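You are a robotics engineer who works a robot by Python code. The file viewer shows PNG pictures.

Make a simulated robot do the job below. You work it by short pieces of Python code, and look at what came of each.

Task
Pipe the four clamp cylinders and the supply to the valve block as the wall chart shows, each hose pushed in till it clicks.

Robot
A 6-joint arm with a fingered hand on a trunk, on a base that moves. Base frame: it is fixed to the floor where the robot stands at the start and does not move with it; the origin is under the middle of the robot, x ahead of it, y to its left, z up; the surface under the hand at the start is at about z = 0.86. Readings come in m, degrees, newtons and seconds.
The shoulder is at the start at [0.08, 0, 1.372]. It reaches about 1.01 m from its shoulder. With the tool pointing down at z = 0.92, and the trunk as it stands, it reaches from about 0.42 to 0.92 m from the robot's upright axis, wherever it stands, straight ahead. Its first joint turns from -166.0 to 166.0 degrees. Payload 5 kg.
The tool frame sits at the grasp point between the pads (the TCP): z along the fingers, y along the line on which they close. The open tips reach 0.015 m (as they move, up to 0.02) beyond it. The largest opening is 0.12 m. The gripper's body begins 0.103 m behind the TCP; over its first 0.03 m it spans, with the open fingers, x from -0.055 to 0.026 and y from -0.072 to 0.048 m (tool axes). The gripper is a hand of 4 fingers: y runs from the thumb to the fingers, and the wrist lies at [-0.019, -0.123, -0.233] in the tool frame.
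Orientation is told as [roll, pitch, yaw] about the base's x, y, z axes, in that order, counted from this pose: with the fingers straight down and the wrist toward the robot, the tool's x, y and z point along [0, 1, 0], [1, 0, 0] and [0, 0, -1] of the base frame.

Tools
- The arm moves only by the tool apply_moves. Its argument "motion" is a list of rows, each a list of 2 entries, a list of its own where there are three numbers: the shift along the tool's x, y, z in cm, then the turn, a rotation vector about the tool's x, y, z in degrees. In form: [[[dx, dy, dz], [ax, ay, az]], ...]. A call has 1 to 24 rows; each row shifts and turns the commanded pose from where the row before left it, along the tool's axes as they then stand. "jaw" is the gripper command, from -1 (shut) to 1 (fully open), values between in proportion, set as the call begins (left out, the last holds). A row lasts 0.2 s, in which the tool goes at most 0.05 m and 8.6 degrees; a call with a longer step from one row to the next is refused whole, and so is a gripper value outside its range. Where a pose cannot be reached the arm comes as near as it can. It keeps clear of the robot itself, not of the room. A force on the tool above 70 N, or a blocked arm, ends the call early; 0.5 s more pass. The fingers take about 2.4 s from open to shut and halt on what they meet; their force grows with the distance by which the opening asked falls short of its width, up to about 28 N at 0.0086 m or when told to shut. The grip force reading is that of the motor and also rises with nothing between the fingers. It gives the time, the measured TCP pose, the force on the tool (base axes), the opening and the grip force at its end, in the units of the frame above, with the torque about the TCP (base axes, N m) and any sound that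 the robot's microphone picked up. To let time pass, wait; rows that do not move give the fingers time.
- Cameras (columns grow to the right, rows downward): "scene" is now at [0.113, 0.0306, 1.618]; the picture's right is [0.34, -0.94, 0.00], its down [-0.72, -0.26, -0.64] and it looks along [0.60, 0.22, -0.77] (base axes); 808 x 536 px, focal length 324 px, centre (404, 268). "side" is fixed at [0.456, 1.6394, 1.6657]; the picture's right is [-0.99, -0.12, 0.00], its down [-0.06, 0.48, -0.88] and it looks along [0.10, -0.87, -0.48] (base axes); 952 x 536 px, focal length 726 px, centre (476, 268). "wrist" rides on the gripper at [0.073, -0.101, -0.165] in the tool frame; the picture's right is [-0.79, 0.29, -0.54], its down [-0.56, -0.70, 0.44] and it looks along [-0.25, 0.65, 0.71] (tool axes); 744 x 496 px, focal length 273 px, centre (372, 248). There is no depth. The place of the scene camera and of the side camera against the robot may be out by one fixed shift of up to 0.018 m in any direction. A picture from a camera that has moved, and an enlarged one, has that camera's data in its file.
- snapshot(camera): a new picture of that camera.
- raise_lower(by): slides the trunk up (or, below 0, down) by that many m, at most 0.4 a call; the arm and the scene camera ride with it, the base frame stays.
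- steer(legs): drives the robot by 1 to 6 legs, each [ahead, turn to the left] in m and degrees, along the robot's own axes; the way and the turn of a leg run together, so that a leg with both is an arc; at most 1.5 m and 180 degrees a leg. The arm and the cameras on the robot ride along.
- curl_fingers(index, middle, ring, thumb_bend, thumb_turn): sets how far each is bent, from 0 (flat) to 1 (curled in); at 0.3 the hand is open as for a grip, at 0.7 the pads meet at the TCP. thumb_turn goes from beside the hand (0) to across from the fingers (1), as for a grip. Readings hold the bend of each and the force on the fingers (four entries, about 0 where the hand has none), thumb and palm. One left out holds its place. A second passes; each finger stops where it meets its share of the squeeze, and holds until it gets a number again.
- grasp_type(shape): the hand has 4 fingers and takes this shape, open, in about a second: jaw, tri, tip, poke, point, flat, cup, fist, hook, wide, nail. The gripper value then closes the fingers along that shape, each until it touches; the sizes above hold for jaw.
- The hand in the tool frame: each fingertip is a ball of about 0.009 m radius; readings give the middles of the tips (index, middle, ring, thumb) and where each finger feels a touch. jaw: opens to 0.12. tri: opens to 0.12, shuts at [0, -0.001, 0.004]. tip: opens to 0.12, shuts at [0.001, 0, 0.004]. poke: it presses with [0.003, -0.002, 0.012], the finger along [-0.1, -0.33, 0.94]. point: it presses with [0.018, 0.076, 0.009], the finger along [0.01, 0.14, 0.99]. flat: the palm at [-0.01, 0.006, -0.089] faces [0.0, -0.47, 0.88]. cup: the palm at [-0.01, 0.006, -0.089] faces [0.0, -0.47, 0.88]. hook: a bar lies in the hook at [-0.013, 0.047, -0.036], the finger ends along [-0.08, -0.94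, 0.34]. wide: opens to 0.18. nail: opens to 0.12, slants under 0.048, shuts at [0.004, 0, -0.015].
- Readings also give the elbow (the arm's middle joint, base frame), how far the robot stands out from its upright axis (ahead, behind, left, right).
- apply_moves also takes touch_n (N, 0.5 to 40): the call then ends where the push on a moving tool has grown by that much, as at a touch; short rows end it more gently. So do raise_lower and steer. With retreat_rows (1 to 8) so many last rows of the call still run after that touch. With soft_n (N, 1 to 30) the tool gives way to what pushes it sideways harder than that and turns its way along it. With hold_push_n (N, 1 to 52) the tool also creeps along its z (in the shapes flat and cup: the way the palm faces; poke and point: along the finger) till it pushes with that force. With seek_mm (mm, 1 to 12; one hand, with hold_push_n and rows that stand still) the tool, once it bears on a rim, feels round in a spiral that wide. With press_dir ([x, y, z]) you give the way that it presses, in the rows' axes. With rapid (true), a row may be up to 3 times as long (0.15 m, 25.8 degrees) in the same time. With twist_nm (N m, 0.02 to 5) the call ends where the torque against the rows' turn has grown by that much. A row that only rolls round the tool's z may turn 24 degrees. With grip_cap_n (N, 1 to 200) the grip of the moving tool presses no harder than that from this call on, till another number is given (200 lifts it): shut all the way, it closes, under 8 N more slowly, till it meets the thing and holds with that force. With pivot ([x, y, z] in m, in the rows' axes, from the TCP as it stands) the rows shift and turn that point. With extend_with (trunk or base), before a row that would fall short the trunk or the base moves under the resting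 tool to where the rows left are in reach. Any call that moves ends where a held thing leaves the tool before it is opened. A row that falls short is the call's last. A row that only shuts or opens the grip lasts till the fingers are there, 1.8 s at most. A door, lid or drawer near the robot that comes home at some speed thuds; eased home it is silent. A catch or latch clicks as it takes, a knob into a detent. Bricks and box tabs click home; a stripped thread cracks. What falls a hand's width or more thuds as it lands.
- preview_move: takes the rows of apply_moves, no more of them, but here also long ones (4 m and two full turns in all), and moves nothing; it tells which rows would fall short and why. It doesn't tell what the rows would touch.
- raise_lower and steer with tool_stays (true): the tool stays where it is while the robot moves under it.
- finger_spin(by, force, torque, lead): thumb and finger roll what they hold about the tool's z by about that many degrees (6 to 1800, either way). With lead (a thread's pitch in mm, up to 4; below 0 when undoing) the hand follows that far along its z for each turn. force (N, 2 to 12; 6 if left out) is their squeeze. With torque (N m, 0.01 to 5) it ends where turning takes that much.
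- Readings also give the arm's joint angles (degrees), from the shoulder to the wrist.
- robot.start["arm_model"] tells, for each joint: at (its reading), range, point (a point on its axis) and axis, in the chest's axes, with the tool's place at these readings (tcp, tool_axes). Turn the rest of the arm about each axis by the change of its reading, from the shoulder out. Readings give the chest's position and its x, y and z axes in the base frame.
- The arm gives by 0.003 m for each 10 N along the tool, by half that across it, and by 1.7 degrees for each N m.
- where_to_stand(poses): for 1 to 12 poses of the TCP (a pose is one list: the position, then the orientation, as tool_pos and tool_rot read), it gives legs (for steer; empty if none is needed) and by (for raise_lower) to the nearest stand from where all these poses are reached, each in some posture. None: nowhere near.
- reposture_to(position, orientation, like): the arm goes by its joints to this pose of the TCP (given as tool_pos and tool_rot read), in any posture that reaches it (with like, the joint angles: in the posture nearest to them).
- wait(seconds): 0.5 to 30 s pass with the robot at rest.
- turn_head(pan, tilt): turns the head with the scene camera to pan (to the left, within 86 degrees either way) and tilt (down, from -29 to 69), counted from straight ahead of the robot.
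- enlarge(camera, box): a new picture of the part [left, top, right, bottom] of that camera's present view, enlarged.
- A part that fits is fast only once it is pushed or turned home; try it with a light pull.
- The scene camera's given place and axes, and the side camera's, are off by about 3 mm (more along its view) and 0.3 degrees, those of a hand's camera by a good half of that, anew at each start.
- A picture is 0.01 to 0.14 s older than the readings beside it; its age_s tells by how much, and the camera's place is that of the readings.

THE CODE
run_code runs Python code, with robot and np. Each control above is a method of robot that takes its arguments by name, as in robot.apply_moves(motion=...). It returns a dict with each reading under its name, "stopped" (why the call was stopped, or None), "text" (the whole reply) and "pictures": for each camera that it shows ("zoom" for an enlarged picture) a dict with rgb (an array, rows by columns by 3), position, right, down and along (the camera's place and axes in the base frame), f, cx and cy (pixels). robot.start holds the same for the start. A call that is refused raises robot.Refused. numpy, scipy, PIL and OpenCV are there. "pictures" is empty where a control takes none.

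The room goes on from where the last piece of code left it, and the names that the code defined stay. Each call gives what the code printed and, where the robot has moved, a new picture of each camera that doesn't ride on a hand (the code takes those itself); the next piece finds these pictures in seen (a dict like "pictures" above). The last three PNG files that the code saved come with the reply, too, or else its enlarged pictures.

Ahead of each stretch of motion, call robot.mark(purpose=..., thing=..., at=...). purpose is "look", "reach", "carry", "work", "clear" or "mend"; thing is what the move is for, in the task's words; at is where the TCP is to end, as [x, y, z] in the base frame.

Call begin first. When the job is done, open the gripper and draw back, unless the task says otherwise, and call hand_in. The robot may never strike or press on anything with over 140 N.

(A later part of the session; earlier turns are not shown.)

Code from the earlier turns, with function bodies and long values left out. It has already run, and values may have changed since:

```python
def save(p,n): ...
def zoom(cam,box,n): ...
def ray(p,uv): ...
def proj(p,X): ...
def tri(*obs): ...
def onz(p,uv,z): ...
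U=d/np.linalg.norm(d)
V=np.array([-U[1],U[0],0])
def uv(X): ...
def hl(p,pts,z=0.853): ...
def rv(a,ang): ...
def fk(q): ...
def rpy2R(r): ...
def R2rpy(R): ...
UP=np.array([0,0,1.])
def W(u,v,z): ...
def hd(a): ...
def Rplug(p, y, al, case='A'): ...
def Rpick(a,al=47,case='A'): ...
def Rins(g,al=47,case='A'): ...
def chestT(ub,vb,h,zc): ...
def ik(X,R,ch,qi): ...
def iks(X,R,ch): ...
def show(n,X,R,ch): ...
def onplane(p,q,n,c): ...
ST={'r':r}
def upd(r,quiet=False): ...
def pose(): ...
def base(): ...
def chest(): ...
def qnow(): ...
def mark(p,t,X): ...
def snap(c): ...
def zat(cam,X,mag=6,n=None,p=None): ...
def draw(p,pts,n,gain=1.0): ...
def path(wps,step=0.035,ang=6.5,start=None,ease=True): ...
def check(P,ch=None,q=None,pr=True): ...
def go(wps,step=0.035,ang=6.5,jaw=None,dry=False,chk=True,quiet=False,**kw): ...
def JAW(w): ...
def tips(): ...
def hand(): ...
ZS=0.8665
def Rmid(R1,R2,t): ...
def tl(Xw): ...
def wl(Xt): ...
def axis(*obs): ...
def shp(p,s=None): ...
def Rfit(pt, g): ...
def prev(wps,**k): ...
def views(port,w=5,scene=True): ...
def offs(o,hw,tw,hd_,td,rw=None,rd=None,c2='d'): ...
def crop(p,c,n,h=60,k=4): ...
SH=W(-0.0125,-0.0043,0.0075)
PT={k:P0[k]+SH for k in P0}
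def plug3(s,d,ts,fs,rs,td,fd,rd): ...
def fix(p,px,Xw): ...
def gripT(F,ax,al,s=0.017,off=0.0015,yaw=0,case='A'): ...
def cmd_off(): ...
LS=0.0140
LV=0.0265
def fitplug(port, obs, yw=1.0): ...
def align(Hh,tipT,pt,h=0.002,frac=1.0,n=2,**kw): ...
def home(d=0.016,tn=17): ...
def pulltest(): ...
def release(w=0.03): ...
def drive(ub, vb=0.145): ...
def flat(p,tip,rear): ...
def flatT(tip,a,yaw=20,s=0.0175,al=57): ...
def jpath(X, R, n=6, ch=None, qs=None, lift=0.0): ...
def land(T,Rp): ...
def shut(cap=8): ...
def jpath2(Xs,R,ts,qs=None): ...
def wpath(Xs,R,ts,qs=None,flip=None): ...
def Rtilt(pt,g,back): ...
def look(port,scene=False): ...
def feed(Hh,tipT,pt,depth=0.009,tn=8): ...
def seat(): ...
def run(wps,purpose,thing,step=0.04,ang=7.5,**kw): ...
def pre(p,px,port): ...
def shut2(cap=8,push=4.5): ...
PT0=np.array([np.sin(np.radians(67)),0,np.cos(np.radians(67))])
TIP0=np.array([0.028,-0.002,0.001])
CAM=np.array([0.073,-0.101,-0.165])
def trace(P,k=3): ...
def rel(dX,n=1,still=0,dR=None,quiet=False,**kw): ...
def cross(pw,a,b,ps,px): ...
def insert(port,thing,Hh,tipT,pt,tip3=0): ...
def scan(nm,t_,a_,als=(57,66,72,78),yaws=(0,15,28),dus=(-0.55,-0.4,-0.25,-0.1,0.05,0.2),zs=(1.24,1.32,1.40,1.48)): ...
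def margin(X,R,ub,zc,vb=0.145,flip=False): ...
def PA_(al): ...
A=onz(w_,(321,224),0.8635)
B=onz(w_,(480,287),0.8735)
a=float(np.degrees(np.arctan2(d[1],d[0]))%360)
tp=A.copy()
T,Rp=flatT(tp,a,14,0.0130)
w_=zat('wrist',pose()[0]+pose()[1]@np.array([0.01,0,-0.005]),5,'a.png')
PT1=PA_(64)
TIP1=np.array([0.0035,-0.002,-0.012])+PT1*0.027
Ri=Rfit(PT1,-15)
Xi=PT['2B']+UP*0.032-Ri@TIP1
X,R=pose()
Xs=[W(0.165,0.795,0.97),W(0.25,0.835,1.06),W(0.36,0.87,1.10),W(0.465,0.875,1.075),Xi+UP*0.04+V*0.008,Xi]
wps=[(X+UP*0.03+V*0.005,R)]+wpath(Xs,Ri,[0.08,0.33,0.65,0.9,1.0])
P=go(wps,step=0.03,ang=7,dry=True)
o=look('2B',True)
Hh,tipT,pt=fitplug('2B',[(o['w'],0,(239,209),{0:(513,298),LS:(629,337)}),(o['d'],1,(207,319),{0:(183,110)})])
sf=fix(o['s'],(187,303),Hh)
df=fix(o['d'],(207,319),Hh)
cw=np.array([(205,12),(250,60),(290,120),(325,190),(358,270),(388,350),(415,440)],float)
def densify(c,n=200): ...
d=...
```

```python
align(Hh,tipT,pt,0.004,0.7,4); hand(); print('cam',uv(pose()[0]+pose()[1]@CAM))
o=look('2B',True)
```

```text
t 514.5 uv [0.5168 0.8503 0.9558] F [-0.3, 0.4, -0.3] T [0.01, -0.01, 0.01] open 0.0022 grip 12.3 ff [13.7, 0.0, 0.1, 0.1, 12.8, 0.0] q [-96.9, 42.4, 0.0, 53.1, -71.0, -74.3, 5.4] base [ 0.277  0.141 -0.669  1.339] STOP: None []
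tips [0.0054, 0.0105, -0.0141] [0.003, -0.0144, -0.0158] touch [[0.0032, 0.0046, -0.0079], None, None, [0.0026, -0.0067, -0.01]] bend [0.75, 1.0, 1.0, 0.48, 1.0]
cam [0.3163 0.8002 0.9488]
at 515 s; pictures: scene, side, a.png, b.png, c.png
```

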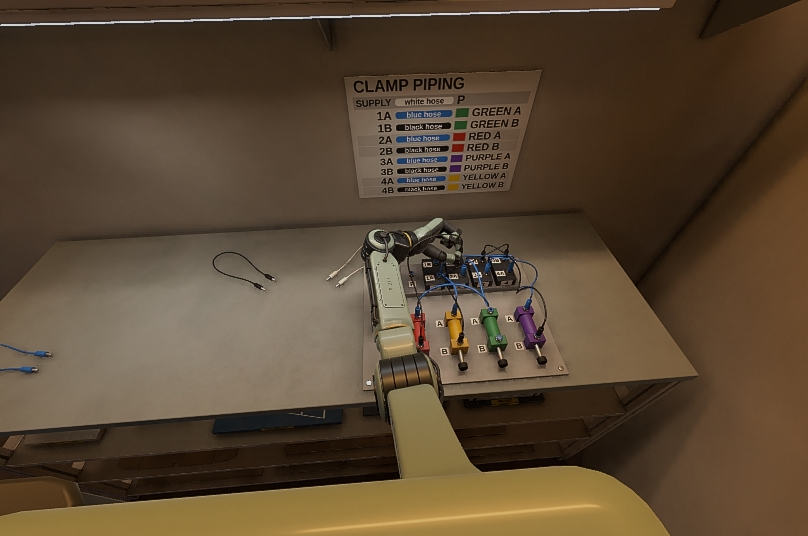

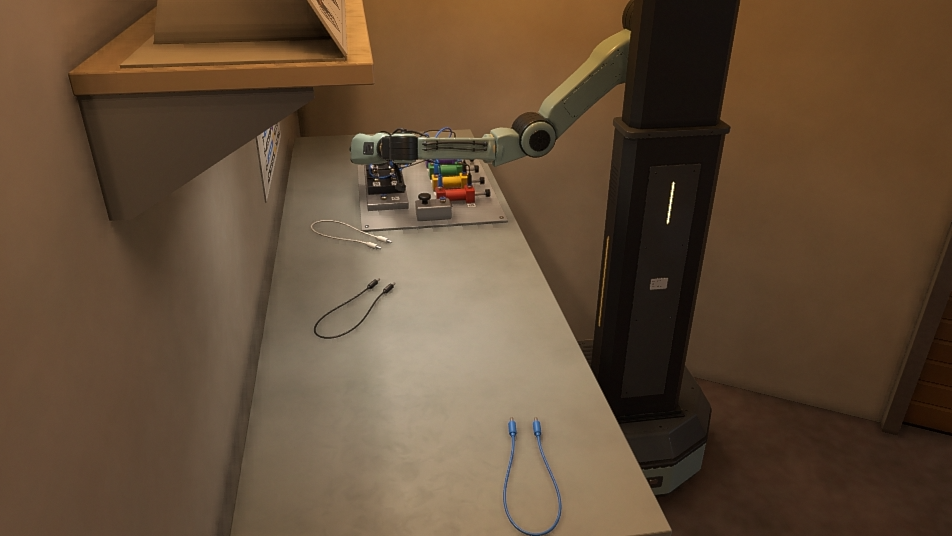

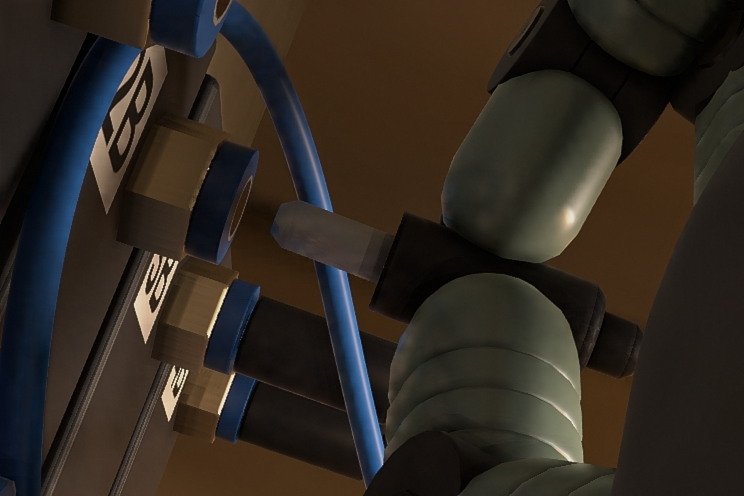

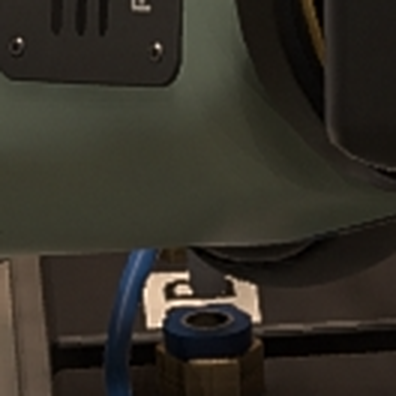

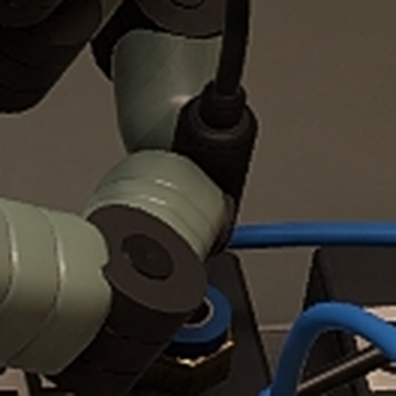

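```python
Hh,tipT,pt=fitplug('2B',[(o['w'],0,(241,208),{0:(274,223),LS:(390,262),LS+LV+0.005:(636,352)}),(o['d'],1,(207,319),{0:(210,294)}),(o['s'],1,(187,306),{LS+LV:(219,117),LS+LV+0.005:(227,92)})])
```

```text
tipT [ 0.0279 -0.0014 -0.0011] alpha 68.4 skew -1.6 sd [0.3 0.5 0.9 1.4 0.8] chi 3.5 grip from front 0.0131 off 0.0044
hole [0.507  0.8539 0.926 ] map diff [-0.0001 -0.0002 -0.001 ] hole-tip [ 0.0017  0.0008 -0.0045] axis [-0.0199  0.0203 -0.9996]
at 515 s; pictures: none, as the robot has not moved
```

```python
def seat():
    r=rel(-UP*0.0155,7,touch_n=18); snap_=bool(r.get('heard'))
    for i in range(2):
        if snap_ or r['ft_force'][2]>20: break
        r=rel(-UP*0.004,3,touch_n=8); snap_=bool(r.get('heard'))
    hand()
    if not snap_: print('NO SNAP'); return False
    r=pulltest(); ok=r['ft_force'][2]<-2.5
    if not ok:
        r=rel(UP*0.003,2,still=1); ok=r['ft_force'][2]<-2.5
    print('holds',ok); return ok
ok=insert('2B','black hose into 2B',Hh,tipT,pt)
o=look('2B',True)
```

```text
t 516.9 uv [0.5167 0.8527 0.9424] F [0.6, 1.3, 2.8] T [0.03, -0.01, -0.01] open 0.0015 grip 28.4 ff [25.9, 0.1, 0.1, 0.0, 24.2, 0.1] q [-96.8, 42.9, 0.0, 49.9, -71.7, -73.2, 8.1] base [ 0.277  0.141 -0.669  1.339] STOP: None []
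tips [0.0063, 0.0105, -0.013] [0.0016, -0.0132, -0.0164] touch [[0.0011, 0.0041, -0.0069], None, None, [0.0012, -0.0067, -0.0084]] bend [0.75, 1.0, 1.0, 0.48, 1.0]
depth 0.0089
t 518.7 uv [0.5167 0.8528 0.9331] F [-4.1, -1.6, 16.2] T [0.11, 0.0, 0.0] open 0.0013 grip 28.1 ff [35.6, 0.0, 0.1, 0.0, 27.9, 0.0] q [-96.8, 43.4, 0.0, 46.9, -72.6, -72.5, 10.8] base [ 0.277  0.141 -0.669  1.339] STOP: None ['heard: snap']
tips [0.0055, 0.0102, -0.0131] [-0.0012, -0.0145, -0.0169] touch [[0.0036, 0.0044, -0.0071], None, None, [-0.0019, -0.0074, -0.0091]] bend [0.75, 1.0, 1.0, 0.48, 1.0]
t 519.6 uv [0.5168 0.8528 0.9328] F [-1.5, 1.7, -6.7] T [-0.03, 0.0, 0.04] open 0.0006 grip 28.6 ff [29.7, 0.1, 0.1, 0.0, 27.8, 0.1] q [-96.8, 42.9, 0.0, 48.8, -71.9, -72.9, 9.0] base [ 0.277  0.141 -0.569  1.34 ] STOP: None []
holds True
at 520 s; pictures: scene, side, a.png, b.png, c.png
```

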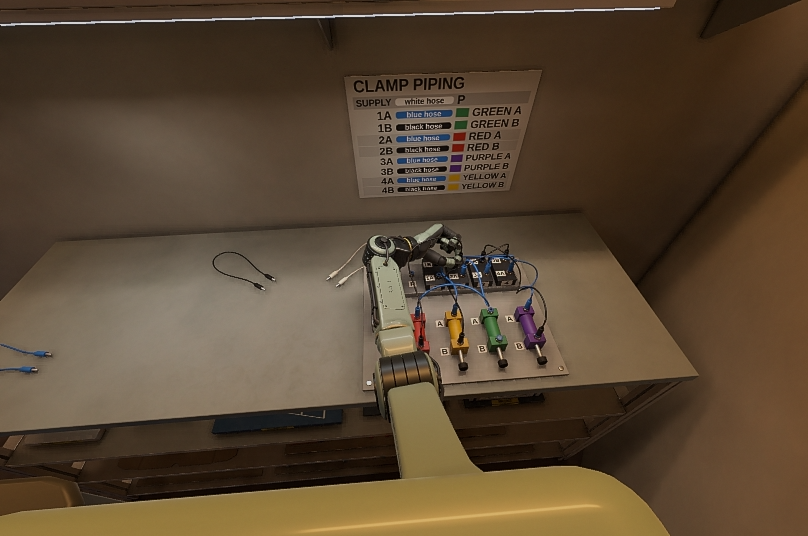

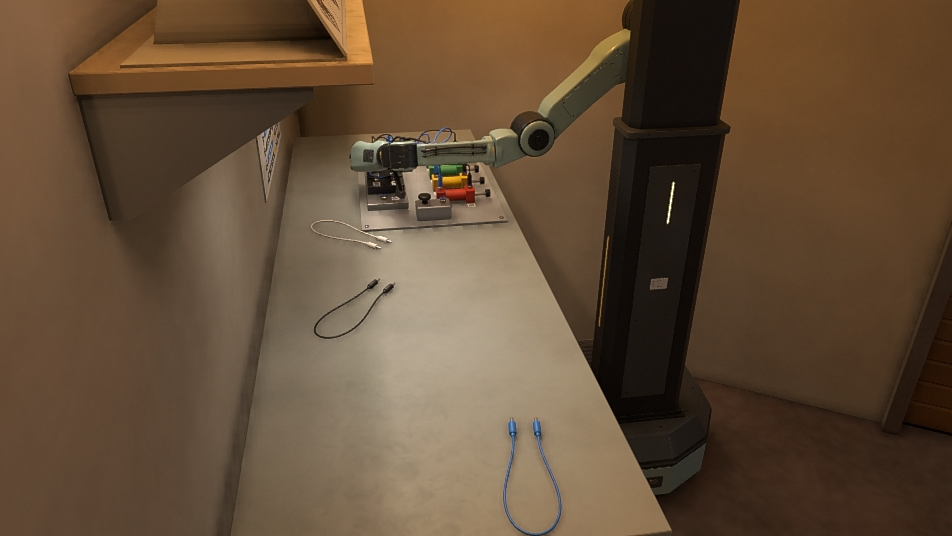

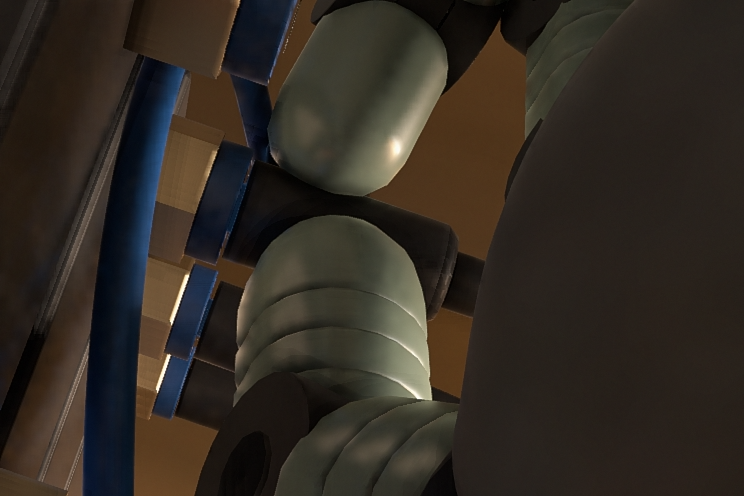

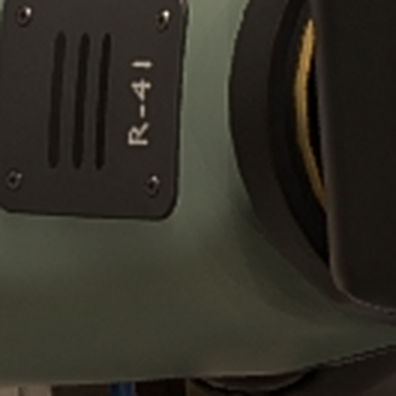

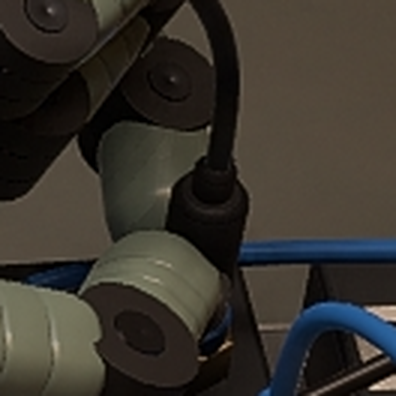

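```python
s_=zat('scene',W(0.45,0.78,0.97)-SH,4,'b.png')
d_=zat('side',W(-0.55,0.66,0.87)-SH,6,'a.png')
print(proj(shp(d_),W(-0.5395,0.635,ZS)))
scan('b4',W(-0.5395,0.635,ZS),-9,als=(57,62),yaws=(22,27),dus=(-0.45,-0.35,-0.25,-0.15,-0.05),zs=(1.34,1.40,1.46,1.52))
```

```text
[555.1704 244.3666]
b4 57 22 5 [(np.float64(11.5), np.float64(-1.01), 1.4, [-71, 38, 49, -45, -104, 155], np.float64(0.713))]
b4 57 27 7 [(np.float64(13.0), np.float64(-1.01), 1.4, [-71, 34, 55, -47, -102, 149], np.float64(0.699))]
b4 62 22 5 [(np.float64(10.1), np.float64(-1.01), 1.4, [-69, 39, 48, -42, -105, 151], np.float64(0.715))]
b4 62 27 6 [(np.float64(11.3), np.float64(-1.01), 1.4, [-70, 36, 54, -43, -104, 146], np.float64(0.702))]
at 520 s; pictures: b.png, a.png
```

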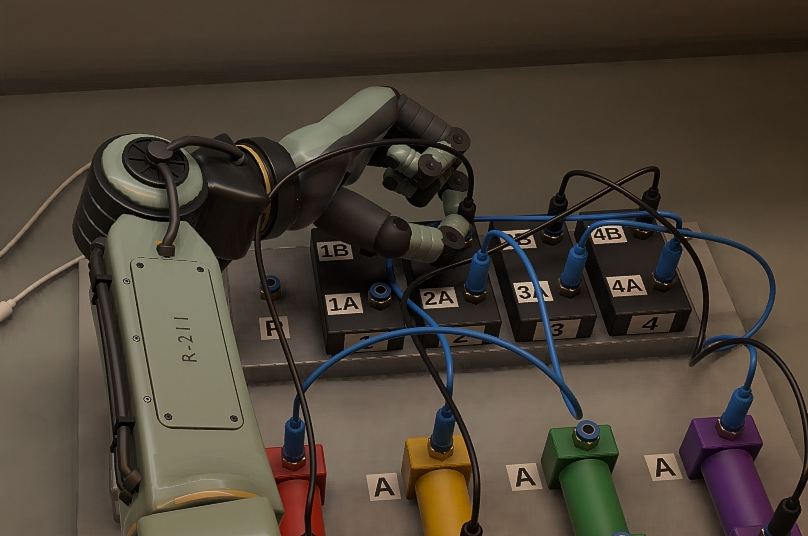

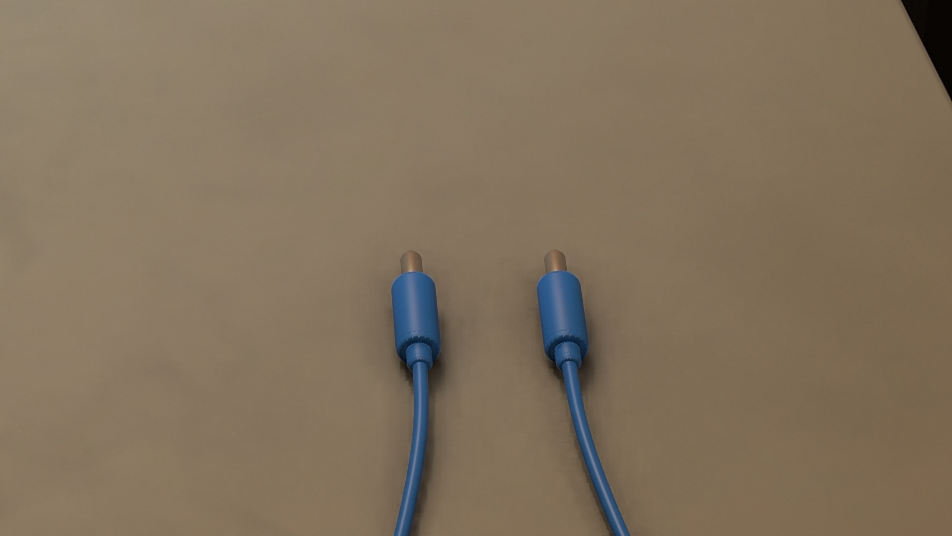

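```python
tp,a=flat(shp(d_),(555,254),(566,345)); a-=360; flat(shp(d_),(411,255),(418,345)); tp=tp+W(0.003,-0.002,0)
T,Rp=flatT(tp,a,24,0.0135)
for ub in (-0.95,-0.88,-0.8,-0.72):
    for zc in (1.34,1.40,1.46,1.50):
        b=margin(T,Rp,ub,zc); b2=margin(T+UP*0.03,Rp,ub,zc)
        if b: print(ub,zc,b[1].round(),round(b[2],3),None if b2 is None else b2[1].round())
print(ST['r']['text'][-900:])
```

```text
tip [-0.5436  0.636   0.8665] len 0.0376 dir 351.0
tip [-0.5373  0.6761  0.8665] len 0.0372 dir 351.0
-0.95 1.4 [ -77.   32.   58.  -45. -109.  155.] 0.692 [ -77.   32.   64.  -47. -113.  151.]
-0.95 1.46 [ -77.   35.   43.  -43. -100.  164.] 0.725 [ -77.   33.   51.  -44. -105.  159.]
-0.88 1.4 [ -83.   30.   62.  -44. -115.  159.] 0.681 None
-0.88 1.46 [ -83.   32.   48.  -41. -106.  167.] 0.715 [ -83.   31.   56.  -42. -111.  163.]
s: 519.6
tool_pos: [0.963, -0.2589, 0.9328]
tool_rot: [-67.1, -2.2, 1.1]
ft_force: [-1.5, 1.7, -6.7]
wrist_torque: [-0.03, 0.0, 0.04]
opening: 0.0006
gripper_force: 28.6
shape: nail
bend: [0.75, 1.0, 1.0, 0.48, 1.0]
finger forces: [29.7, 0.1, 0.1, 0.0, 27.8, 0.1]
fingertips: [[0.0062, 0.0086, -0.0137], [-0.0109, -0.0033, -0.0691], [-0.0334, -0.0048, -0.0775], [-0.0006, -0.0141, -0.0156]]
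touch: [[0.0014, 0.0028, -0.0077], -, -, [0.0001, -0.0082, -0.0076]]
joint angles: [-96.8, 42.9, 0.0, 48.8, -71.9, -72.9, 9.0]
elbow: [0.5165, -0.1872, 1.0681]
joints allow a turn about the tool's z of: [20.0, -60.0]
trunk travel left (down, up): [-0.618, 0.222]
robot x, y, heading: [0.2126, -0.2264, -74.4]
stands out: [0.296, 0.296, 0.786, 0.338]
chest position: [0.2139, -0.225, 1.3395]
chest axes: [[0.2715, -0.9625, 0.0001], [0.9625, 0.2715, -0.0008], [0.0007, 0.0004, 1.0]]
head pan, tilt: [86.0, 47.9]
at 520 s; pictures: none, as the robot has not moved
```

```python
p=snap('scene'); q=shp(p,SH+U*(-0.432-0.277))
for n_,px in [('bin foot right',(50,400)),('bin foot front',(20,425)),('pic corner',(0,475)),('tray edge',(85,500)),('wall foot',(200,355)),('floor',(150,490))]:
    print(n_,uv(onz(q,px,0.0)).round(2))
for P_ in [W(-1.25,0.48,0),W(-1.25,0.15,0),W(-1.25,-0.19,0),W(-1.25,0.48,0.3)]: print(proj(q,P_).round(), proj(shp(snap('side')),P_).round())
```

```text
bin foot right [-2.07  0.94  0.  ]
bin foot front [-2.14  0.83  0.  ]
pic corner [-2.08  0.63  0.  ]
tray edge [-1.67  0.51  0.  ]
wall foot [-1.43  1.13 -0.  ]
floor [-1.43  0.52  0.  ]
[191. 499.] [ 733. 1193.]
[156. 618.] [ 937. 1135.]
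[100. 805.] [1131. 1081.]
[148. 486.] [ 774. 1129.]
at 520 s; pictures: none, as the robot has not moved
```

```python
X,R=pose(); g=hd(-15)
mark('clear','black hose in 2B',X-g*0.13+UP*0.07)
release(0.024)
X,R=pose()
wps=[(X-g*0.025+UP*0.013,R),(X-g*0.075+UP*0.03,R),(X-g*0.13+UP*0.055,R)]
run(wps,'clear','black hose in 2B',step=0.025)
s_=zat('scene',W(0.42,0.78,0.97)-SH,3.5,'a.png')
```

```text
opened 0.0254 [0.1, 0.3, -0.4] 520.7
rows 8 maxerr 0.0000 maxstep [2. 3. 5. 0. 1. 2.] qmin [-107.   44.   21.  -74.  -80.   10.] qmax [-97.  61.  47. -72. -73.  22.] end [-107.   61.   21.  -74.  -80.   22.] elbow min z 1.07 end elbow [0.25 0.5  1.18]
t 522.9 uv [0.3934 0.8867 0.9881] F [-0.6, -0.8, 0.4] T [-0.02, 0.0, 0.02] open 0.0251 grip 0.1 ff [0.0, 0.0, 0.0, 0.0, 0.0, 0.0] q [-106.7, 59.5, 0.0, 24.4, -74.3, -80.1, 19.7] base [ 0.277  0.141 -0.669  1.339] STOP: None []
at 523 s; pictures: scene, side, a.png
```

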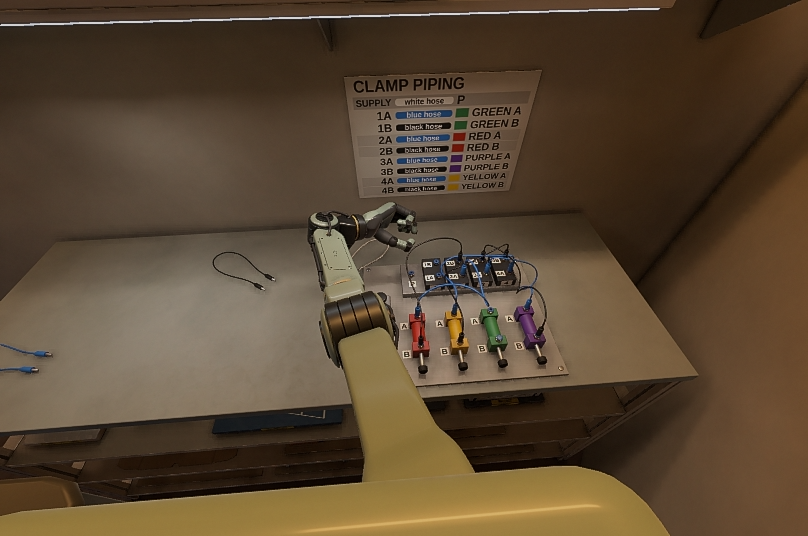

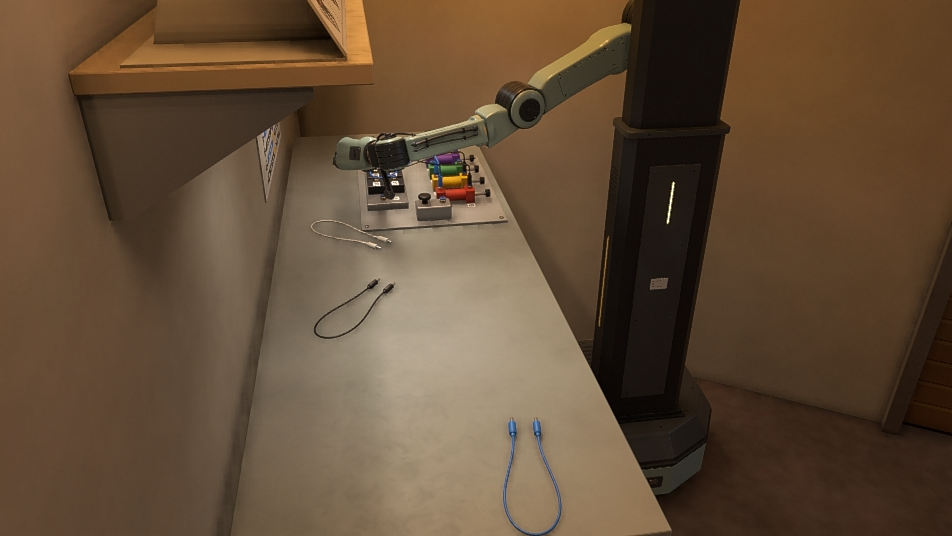

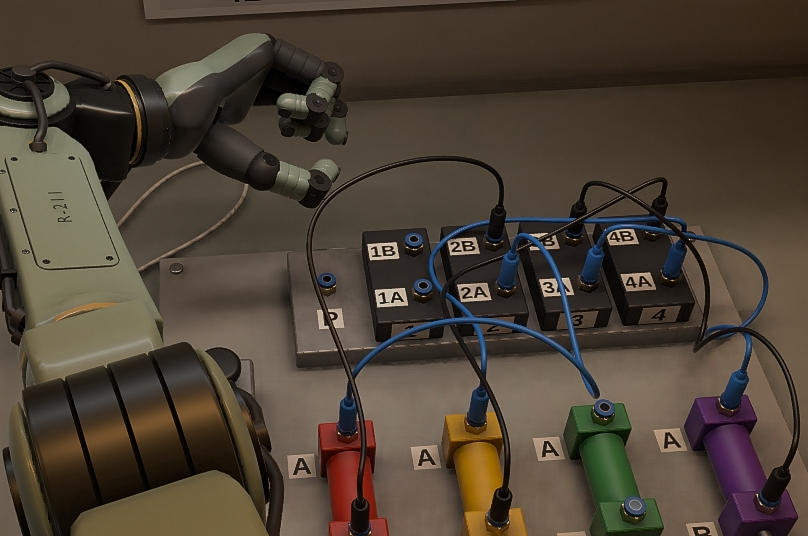

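```python
mark('reach','blue hose',T+UP*0.03)
upd(robot.raise_lower(by=0.09))
drive(-0.95)
X,R=pose(); print(uv(X))
Xs=[W(-0.76,0.81,1.07),W(-0.67,0.72,1.03),W(-0.595,0.66,0.95),T+UP*0.03]
wps=wpath(Xs,Rp,[0.25,0.58,0.88])
P=go(wps,step=0.035,ang=7,dry=True); trace(P,3)
```

```text
t 524.5 uv [0.3928 0.8869 1.077 ] F [-0.3, 0.6, -0.6] T [0.0, -0.02, 0.03] open 0.0251 grip 0.2 ff [0.0, 0.0, 0.0, 0.0, 0.0, 0.0] q [-106.7, 59.7, 0.0, 23.8, -74.3, -80.0, 20.1] base [ 0.277  0.141 -0.669  1.429] STOP: None []
t 531.2 uv [-0.8359  0.8937  1.0778] F [0.4, 1.3, -0.2] T [-0.04, -0.01, 0.02] open 0.0251 grip 0.1 ff [0.0, 0.0, 0.0, 0.0, 0.0, 0.0] q [-106.7, 59.7, 0.0, 23.9, -74.3, -80.0, 20.0] base [-0.949  0.15  -0.269  1.429] STOP: None []
[-0.8359  0.8937  1.0778]
to [ -77.   32.   60.  -45. -110.  154.]
rows 26 maxerr 0.0602 maxstep [ 2.  5. 10.  4.  4. 12.] qmin [-107.   32.   23.  -74. -115.   20.] qmax [-77.  60.  60. -45. -80. 154.] end [ -77.   32.   60.  -45. -110.  154.] elbow min z 1.10 end elbow [-0.81  0.39  1.1 ]
[-0.836  0.894  1.078] wrist [-1.069  0.824  1.181] cam [-1.036  0.843  1.07 ] plug [ 0.02  0.04 -1.  ]
[-0.801  0.854  1.076] wrist [-1.036  0.819  1.191] cam [-1.007  0.845  1.081] plug [-0.04  0.17 -0.98]
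[-0.756  0.806  1.069] wrist [-0.981  0.814  1.207] cam [-0.955  0.853  1.099] plug [-0.07  0.36 -0.93]
[-0.718  0.766  1.057] wrist [-0.937  0.806  1.199] cam [-0.897  0.859  1.103] plug [ 0.07  0.57 -0.82]
[-0.683  0.732  1.038] wrist [-0.888  0.798  1.192] cam [-0.832  0.857  1.109] plug [ 0.25  0.69 -0.68]
[-0.646  0.7    1.011] wrist [-0.839  0.793  1.165] cam [-0.76   0.848  1.098] plug [ 0.5   0.7  -0.51]
[-0.608  0.67   0.969] wrist [-0.786  0.793  1.12 ] cam [-0.687  0.831  1.071] plug [ 0.74  0.59 -0.33]
[-0.583  0.652  0.931] wrist [-0.75   0.775  1.096] cam [-0.639  0.799  1.066] plug [ 0.88  0.46 -0.12]
[-0.566  0.64   0.898] wrist [-0.735  0.734  1.079] cam [-0.619  0.747  1.067] plug [0.94 0.32 0.1 ]
[-0.563  0.638  0.886] wrist [-0.733  0.72   1.071] cam [-0.617  0.728  1.065] plug [0.95 0.25 0.17]
at 531 s; pictures: scene, side
```

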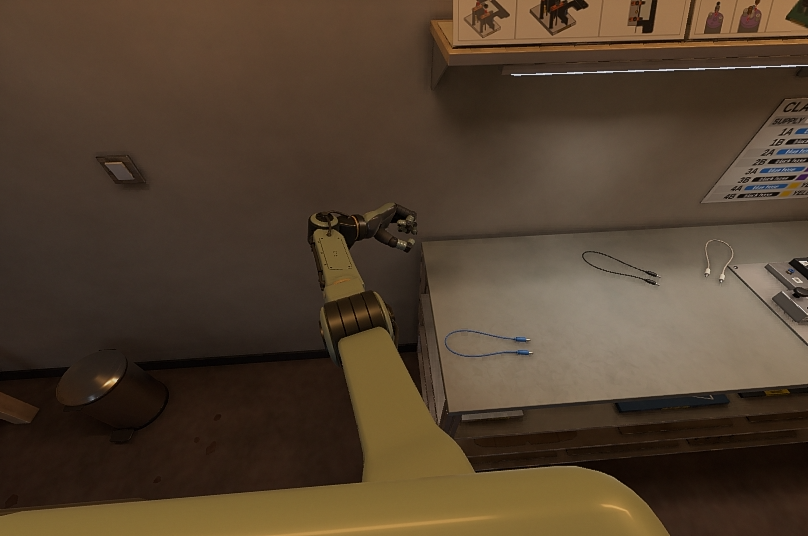

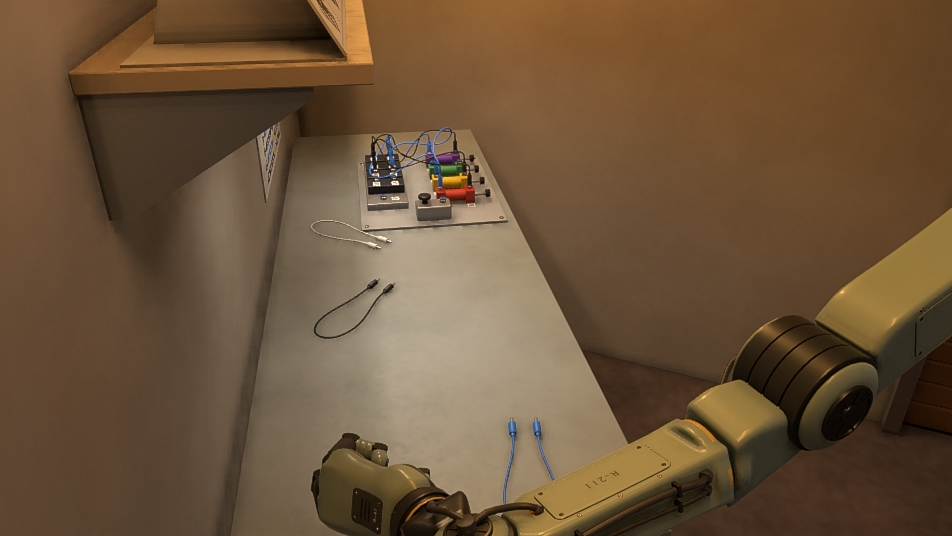

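```python
def jpath(X,R,n=6,q2=None,lag=1.0):
    ch=chest(); q1=qnow(); c,C=ch
    if q2 is None: q2=min([s[0] for s in iks(X,R,ch)],key=lambda q:np.abs(q-q1)[3:5].sum())
    print('to',q2.round()); out=[]
    for t in np.linspace(0,1,n+1)[1:-1]:
        w=np.r_[[t**lag]*3,[t]*3]; p,Rq,_=fk(q1+(q2-q1)*w); out.append((c+C@p,C@Rq))
    return out+[(X,R)]
wps=jpath(T+UP*0.03,Rp,7)
P=go(wps,step=0.035,ang=7,dry=True); trace(P,3)
```

```text
to [ -77.   32.   60.  -45. -110.  154.]
rows 26 maxerr 0.0000 maxstep [1. 2. 2. 1. 1. 6.] qmin [-107.   32.   23.  -74. -110.   20.] qmax [-77.  60.  60. -45. -80. 154.] end [ -77.   32.   60.  -45. -110.  154.] elbow min z 1.10 end elbow [-0.81  0.39  1.1 ]
[-0.836  0.894  1.078] wrist [-1.069  0.824  1.181] cam [-1.036  0.843  1.07 ] plug [ 0.02  0.04 -1.  ]
[-0.807  0.879  1.051] wrist [-1.038  0.826  1.168] cam [-1.013  0.859  1.059] plug [-0.07  0.21 -0.98]
[-0.768  0.857  1.016] wrist [-0.992  0.825  1.152] cam [-0.971  0.878  1.05 ] plug [-0.11  0.46 -0.88]
[-0.731  0.834  0.986] wrist [-0.947  0.819  1.137] cam [-0.92   0.89   1.048] plug [-0.06  0.68 -0.73]
[-0.696  0.808  0.959] wrist [-0.903  0.809  1.123] cam [-0.862  0.891  1.051] plug [ 0.1   0.83 -0.55]
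[-0.661  0.779  0.937] wrist [-0.86   0.795  1.11 ] cam [-0.799  0.878  1.055] plug [ 0.31  0.88 -0.36]
[-0.628  0.744  0.919] wrist [-0.82   0.777  1.097] cam [-0.736  0.85   1.059] plug [ 0.55  0.82 -0.17]
[-0.597  0.704  0.903] wrist [-0.782  0.756  1.085] cam [-0.679  0.807  1.063] plug [ 0.77  0.64 -0.  ]
[-0.571  0.657  0.891] wrist [-0.746  0.731  1.074] cam [-0.631  0.752  1.064] plug [0.92 0.37 0.13]
[-0.563  0.638  0.886] wrist [-0.733  0.72   1.071] cam [-0.617  0.728  1.065] plug [0.95 0.25 0.17]
at 531 s; pictures: none, as the robot has not moved
```

```python
bump=[0.005,0.012,0.02,0.028,0.028,0.02,0]
wps=[(X_+UP*b_,R_) for (X_,R_),b_ in zip(wps,bump)]
run(wps,'reach','blue hose',step=0.035,ang=7.5,jaw=JAW(0.028))
w_=zat('wrist',tp-hd(a)*0.015,4,'a.png'); print(proj(w_,tp),proj(w_,tp-hd(a)*(LS+LV)))
```

```text
rows 24 maxerr 0.0000 maxstep [1. 2. 3. 2. 2. 7.] qmin [-107.   32.   23.  -74. -110.   20.] qmax [-77.  60.  60. -45. -80. 154.] end [ -77.   32.   60.  -45. -110.  154.] elbow min z 1.10 end elbow [-0.81  0.39  1.1 ]
t 536.5 uv [-0.5637  0.6395  0.8853] F [-0.2, -0.2, -0.2] T [0.0, 0.03, -0.04] open 0.0281 grip 0.0 ff [0.1, 0.1, 0.1, 0.1, 0.0, 0.1] q [-76.9, 31.8, 0.0, 59.0, -45.1, -109.3, 154.7] base [-0.948  0.15  -0.269  1.429] STOP: None []
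[317.5052 204.7324] [471.2133 327.0732]
at 536 s; pictures: scene, side, a.png
```

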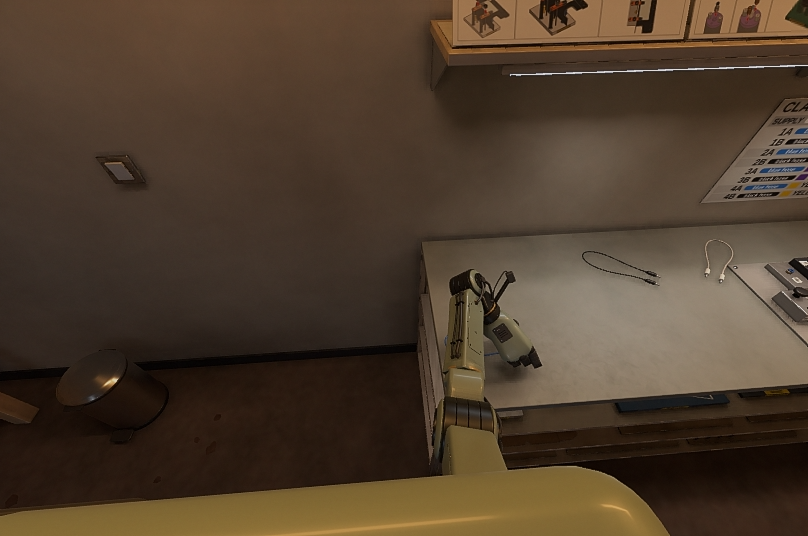

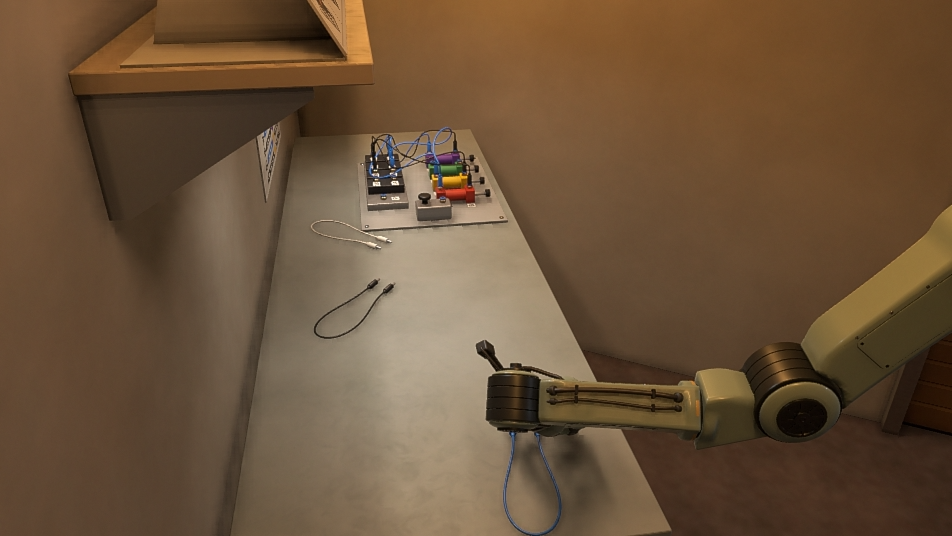

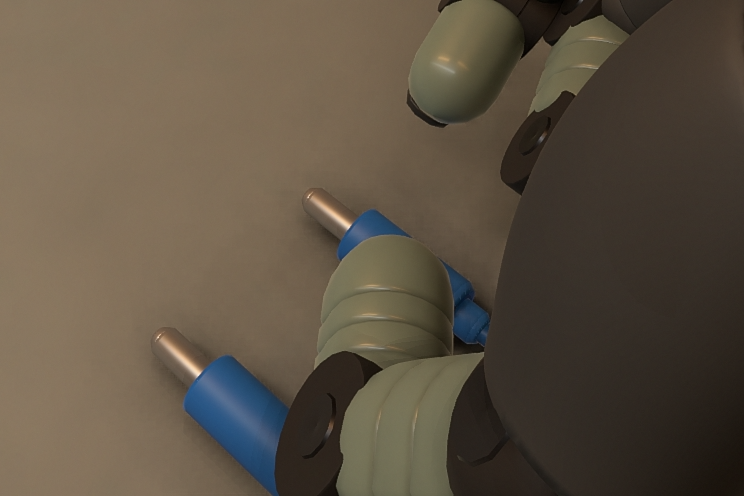

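```python
tp,a=flat(w_,(308,194),(457,309)); a-=360
T,Rp=flatT(tp,a,23,0.0130)
mark('reach','blue hose',T)
bk=-hd(a)*0.011
go([(T+bk+UP*0.012,Rp),(T+bk+UP*0.003,Rp),(T+UP*0.0015,Rp)],step=0.008,chk=False,quiet=True)
dn=(pose()[1].T@-UP).round(4).tolist()
rel([0,0,0],1,still=1,hold_push_n=3,press_dir=dn); hand()
w1=zat('wrist',tp-hd(a)*0.015,4,'b.png')
if abs(pose()[0][2]-T[2])<0.003: shut2()
w_=zat('wrist',pose()[0]+pose()[1]@np.array([0.01,0,-0.005]),5,'a.png')
```

```text
tip [-0.5374  0.633   0.8665] len 0.0394 dir 351.8
t 538.8 uv [-0.5567  0.6352  0.8566] F [0.6, 0.5, 1.0] T [0.06, -0.01, 0.01] open 0.0277 grip 0.1 ff [0.0, 0.0, 0.5, 0.0, 0.0, 0.1] q [-76.3, 32.4, 0.0, 53.1, -44.1, -105.2, 158.1] base [-0.948  0.15  -0.269  1.43 ] STOP: None []
tips [0.0039, 0.0225, -0.0146] [0.0032, -0.0235, -0.0172] touch [None, None, [-0.0442, 0.0302, -0.0329], None] bend [0.71, 0.93, 0.95, 0.48, 1.0]
tips [0.0053, 0.0119, -0.0151] [0.0033, -0.016, -0.0164] touch [[0.0054, 0.0052, -0.0108], None, [-0.0442, 0.0264, -0.0345], [-0.0005, -0.0098, -0.0136]] bend [0.74, 0.96, 0.98, 0.48, 1.0]
t 543.2 uv [-0.5564  0.6351  0.8556] F [-0.2, -0.4, 3.1] T [0.01, 0.02, 0.0] open 0.0059 grip 7.9 ff [7.4, 0.0, 0.2, 0.0, 7.3, 0.0] q [-76.3, 32.6, 0.0, 52.7, -43.9, -105.1, 158.3] base [-0.948  0.15  -0.269  1.43 ] STOP: None []
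tips [0.0048, 0.0106, -0.0148] [0.003, -0.0147, -0.0176] touch [[0.0042, 0.0037, -0.0098], None, None, [0.001, -0.008, -0.0139]] bend [0.75, 0.98, 1.0, 0.48, 1.0]
[array([-0.5575,  0.6237,  0.8706]), array([-0.5669,  0.6474,  0.8721])]
at 543 s; pictures: scene, side, b.png, a.png
```

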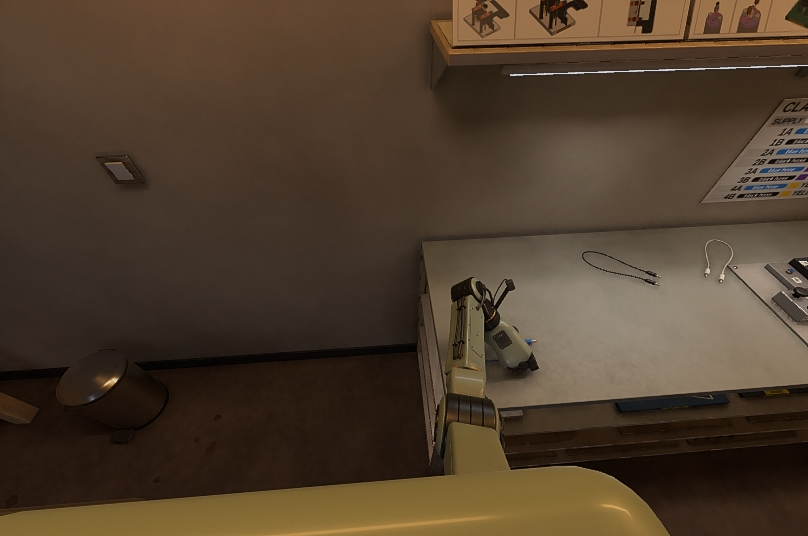

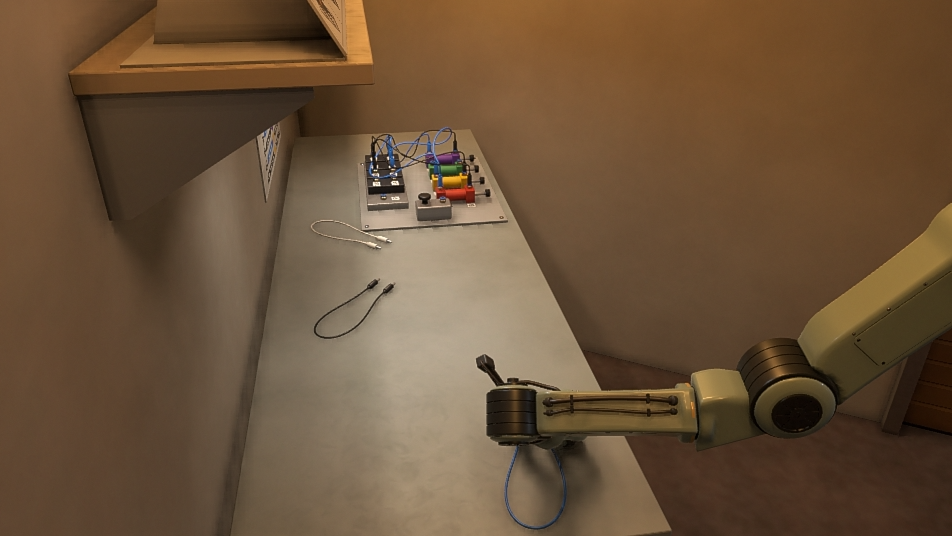

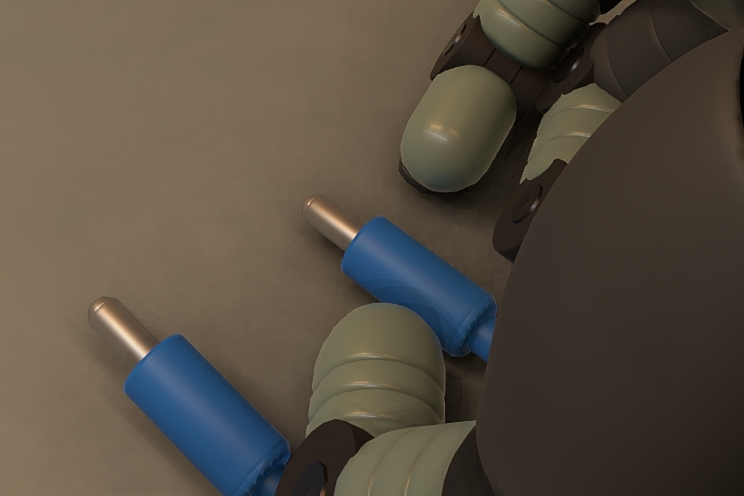

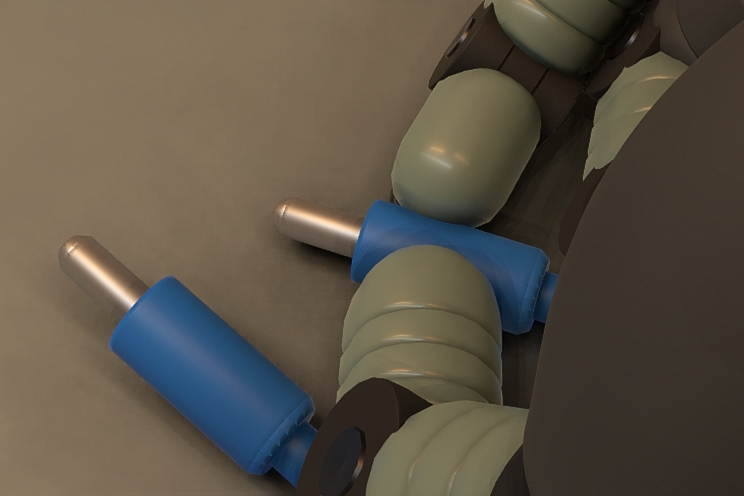

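```python
UB=0.26
ch=chestT(UB,0.145,0,1.34)
Ri=Rfit(PA_(72),90); show('GA',PT['GA']-UP*0.014-Ri@TIP0,Ri,ch); print('  cam',uv(PT['GA']-UP*0.014-Ri@TIP0+Ri@CAM))
for a_ in (100,115,130):
    T_,R_=flatT(W(0.42,1.0,ZS),a_,15,0.0135); show('end %d'%a_,T_,R_,ch)
for g in (-25,-35,-45):
    R_=Rfit(PT0,g); X_=PT['1A']-UP*0.014-R_@TIP0; show('1A g%d'%g,X_,R_,ch); print('  cam',uv(X_+R_@CAM))
X,R=pose(); Ri=Rfit(PT0,90)
Xs=[W(-0.565,0.665,0.95),W(-0.59,0.73,1.06),W(-0.625,0.81,1.17),W(-0.66,0.89,1.255),W(-0.69,0.935,1.29),W(-0.70,0.95,1.30)]
wps=[(X+UP*0.02,R)]+wpath(Xs,Ri,[0.1,0.3,0.52,0.76,0.92])
P=go(wps,step=0.035,ang=7.5,dry=True); trace(P,4)
```

```text
GA wrist [0.68 0.48 1.02] dist 0.570 [([-44, 14, 94, 75, -89, -150], [0.44, 0.24, 0.96]), ([-44, 14, 94, -105, 89, 30], [0.44, 0.24, 0.96])]
  cam [0.6554 0.5123 0.9132]
end 100 wrist [0.37 0.8  1.04] dist 0.717 [([-87, 44, 46, -26, -49, 83], [0.36, 0.46, 1.08]), ([-87, 44, 46, 154, 49, -97], [0.36, 0.46, 1.08])]
end 115 wrist [0.43 0.79 1.04] dist 0.717 [([-82, 44, 46, -7, -43, 57], [0.38, 0.45, 1.08])]
end 130 wrist [0.48 0.8  1.04] dist 0.734 [([-78, 49, 36, 15, -40, 27], [0.41, 0.47, 1.1])]
1A g-25 wrist [0.21 0.78 1.05] dist 0.709 [([-101, 43, 51, -72, -88, 10], [0.28, 0.44, 1.07]), ([-101, 43, 51, 108, 88, -170], [0.28, 0.44, 1.07])]
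  cam [0.2454 0.7861 0.9353]
1A g-35 wrist [0.21 0.82 1.05] dist 0.745 [([-101, 55, 26, -71, -93, 25], [0.27, 0.49, 1.14]), ([-101, 55, 26, 109, 93, -155], [0.27, 0.49, 1.14])]
  cam [0.2453 0.8205 0.9353]
1A g-45 wrist [0.22 0.86 1.05] dist 0.780 []
  cam [0.2512 0.8543 0.9353]
to [ -64.   58.   68.   61.  -82. -124.]
rows 41 maxerr 0.0000 maxstep [ 1.  4. 11.  4.  2.  8.] qmin [ -76.   21.   52.  -44. -108. -124.] qmax [-64.  58. 105.  61. -82. 158.] end [ -64.   58.   68.   61.  -82. -124.] elbow min z 1.06 end elbow [-0.71  0.47  1.24]
[-0.556  0.635  0.856] wrist [-0.726  0.717  1.041] cam [-0.609  0.725  1.034] plug [0.95 0.25 0.17]
[-0.561  0.652  0.928] wrist [-0.721  0.657  1.138] cam [-0.611  0.695  1.124] plug [0.88 0.45 0.14]
[-0.573  0.688  0.993] wrist [-0.704  0.61   1.209] cam [-0.625  0.694  1.194] plug [0.59 0.8  0.14]
[-0.587  0.724  1.051] wrist [-0.671  0.597  1.267] cam [-0.642  0.71   1.249] plug [0.12 0.99 0.12]
[-0.602  0.759  1.103] wrist [-0.654  0.605  1.311] cam [-0.678  0.718  1.291] plug [-0.36  0.93  0.07]
[-0.618  0.794  1.15 ] wrist [-0.635  0.627  1.354] cam [-0.702  0.718  1.323] plug [-0.75  0.66 -0.06]
[-0.633  0.828  1.191] wrist [-0.623  0.651  1.387] cam [-0.713  0.708  1.339] plug [-0.92  0.29 -0.25]
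[-0.646  0.861  1.227] wrist [-0.612  0.675  1.412] cam [-0.703  0.699  1.342] plug [-0.87 -0.06 -0.49]
[-0.662  0.893  1.258] wrist [-0.601  0.707  1.435] cam [-0.673  0.705  1.343] plug [-0.62 -0.3  -0.72]
[-0.683  0.925  1.283] wrist [-0.594  0.725  1.431] cam [-0.64   0.727  1.323] plug [-0.29 -0.26 -0.92]
[-0.699  0.948  1.299] wrist [-0.579  0.742  1.412] cam [-0.603  0.765  1.3  ] plug [-0.02 -0.03 -1.  ]
[-0.7   0.95  1.3 ] wrist [-0.577  0.743  1.409] cam [-0.599  0.77   1.297] plug [-0. -0. -1.]
at 543 s; pictures: none, as the robot has not moved
```

```python
mark('carry','blue hose to GREEN A',wps[-1][0])
rel(UP*0.004,1,grip_cap_n=200,jaw=-1.0,quiet=True)
run(wps,'carry','blue hose to GREEN A',step=0.035,ang=7.5); hand()
E=pose()[0]+W(0.03,0.03,-0.39)
s_=zat('scene',E-SH,4,'a.png'); d_=zat('side',E-SH,2.5,'b.png')
w_=zat('wrist',pose()[0]+pose()[1]@np.array([0.01,0,-0.005]),5,'c.png')
```

```text
rows 41 maxerr 0.0000 maxstep [ 1.  3. 11.  4.  2.  8.] qmin [ -76.   21.   53.  -44. -108. -124.] qmax [-64.  58. 105.  61. -82. 158.] end [ -64.   58.   68.   61.  -82. -124.] elbow min z 1.06 end elbow [-0.71  0.47  1.24]
t 553.6 uv [-0.6987  0.9502  1.2991] F [0.9, -0.5, 0.3] T [-0.03, 0.02, -0.01] open 0.0015 grip 12.7 ff [14.6, 0.1, 0.0, 0.0, 15.5, 0.0] q [-64.1, 57.5, 0.0, 67.9, 60.6, -81.9, -124.0] base [-0.948  0.15  -0.269  1.43 ] STOP: None []
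tips [0.0054, 0.0086, -0.0136] [0.0026, -0.0143, -0.0162] touch [[0.0025, 0.003, -0.0076], None, None, [0.0002, -0.0087, -0.0095]] bend [0.75, 1.0, 1.0, 0.48, 1.0]
at 555 s; pictures: scene, side, a.png, b.png, c.png
```

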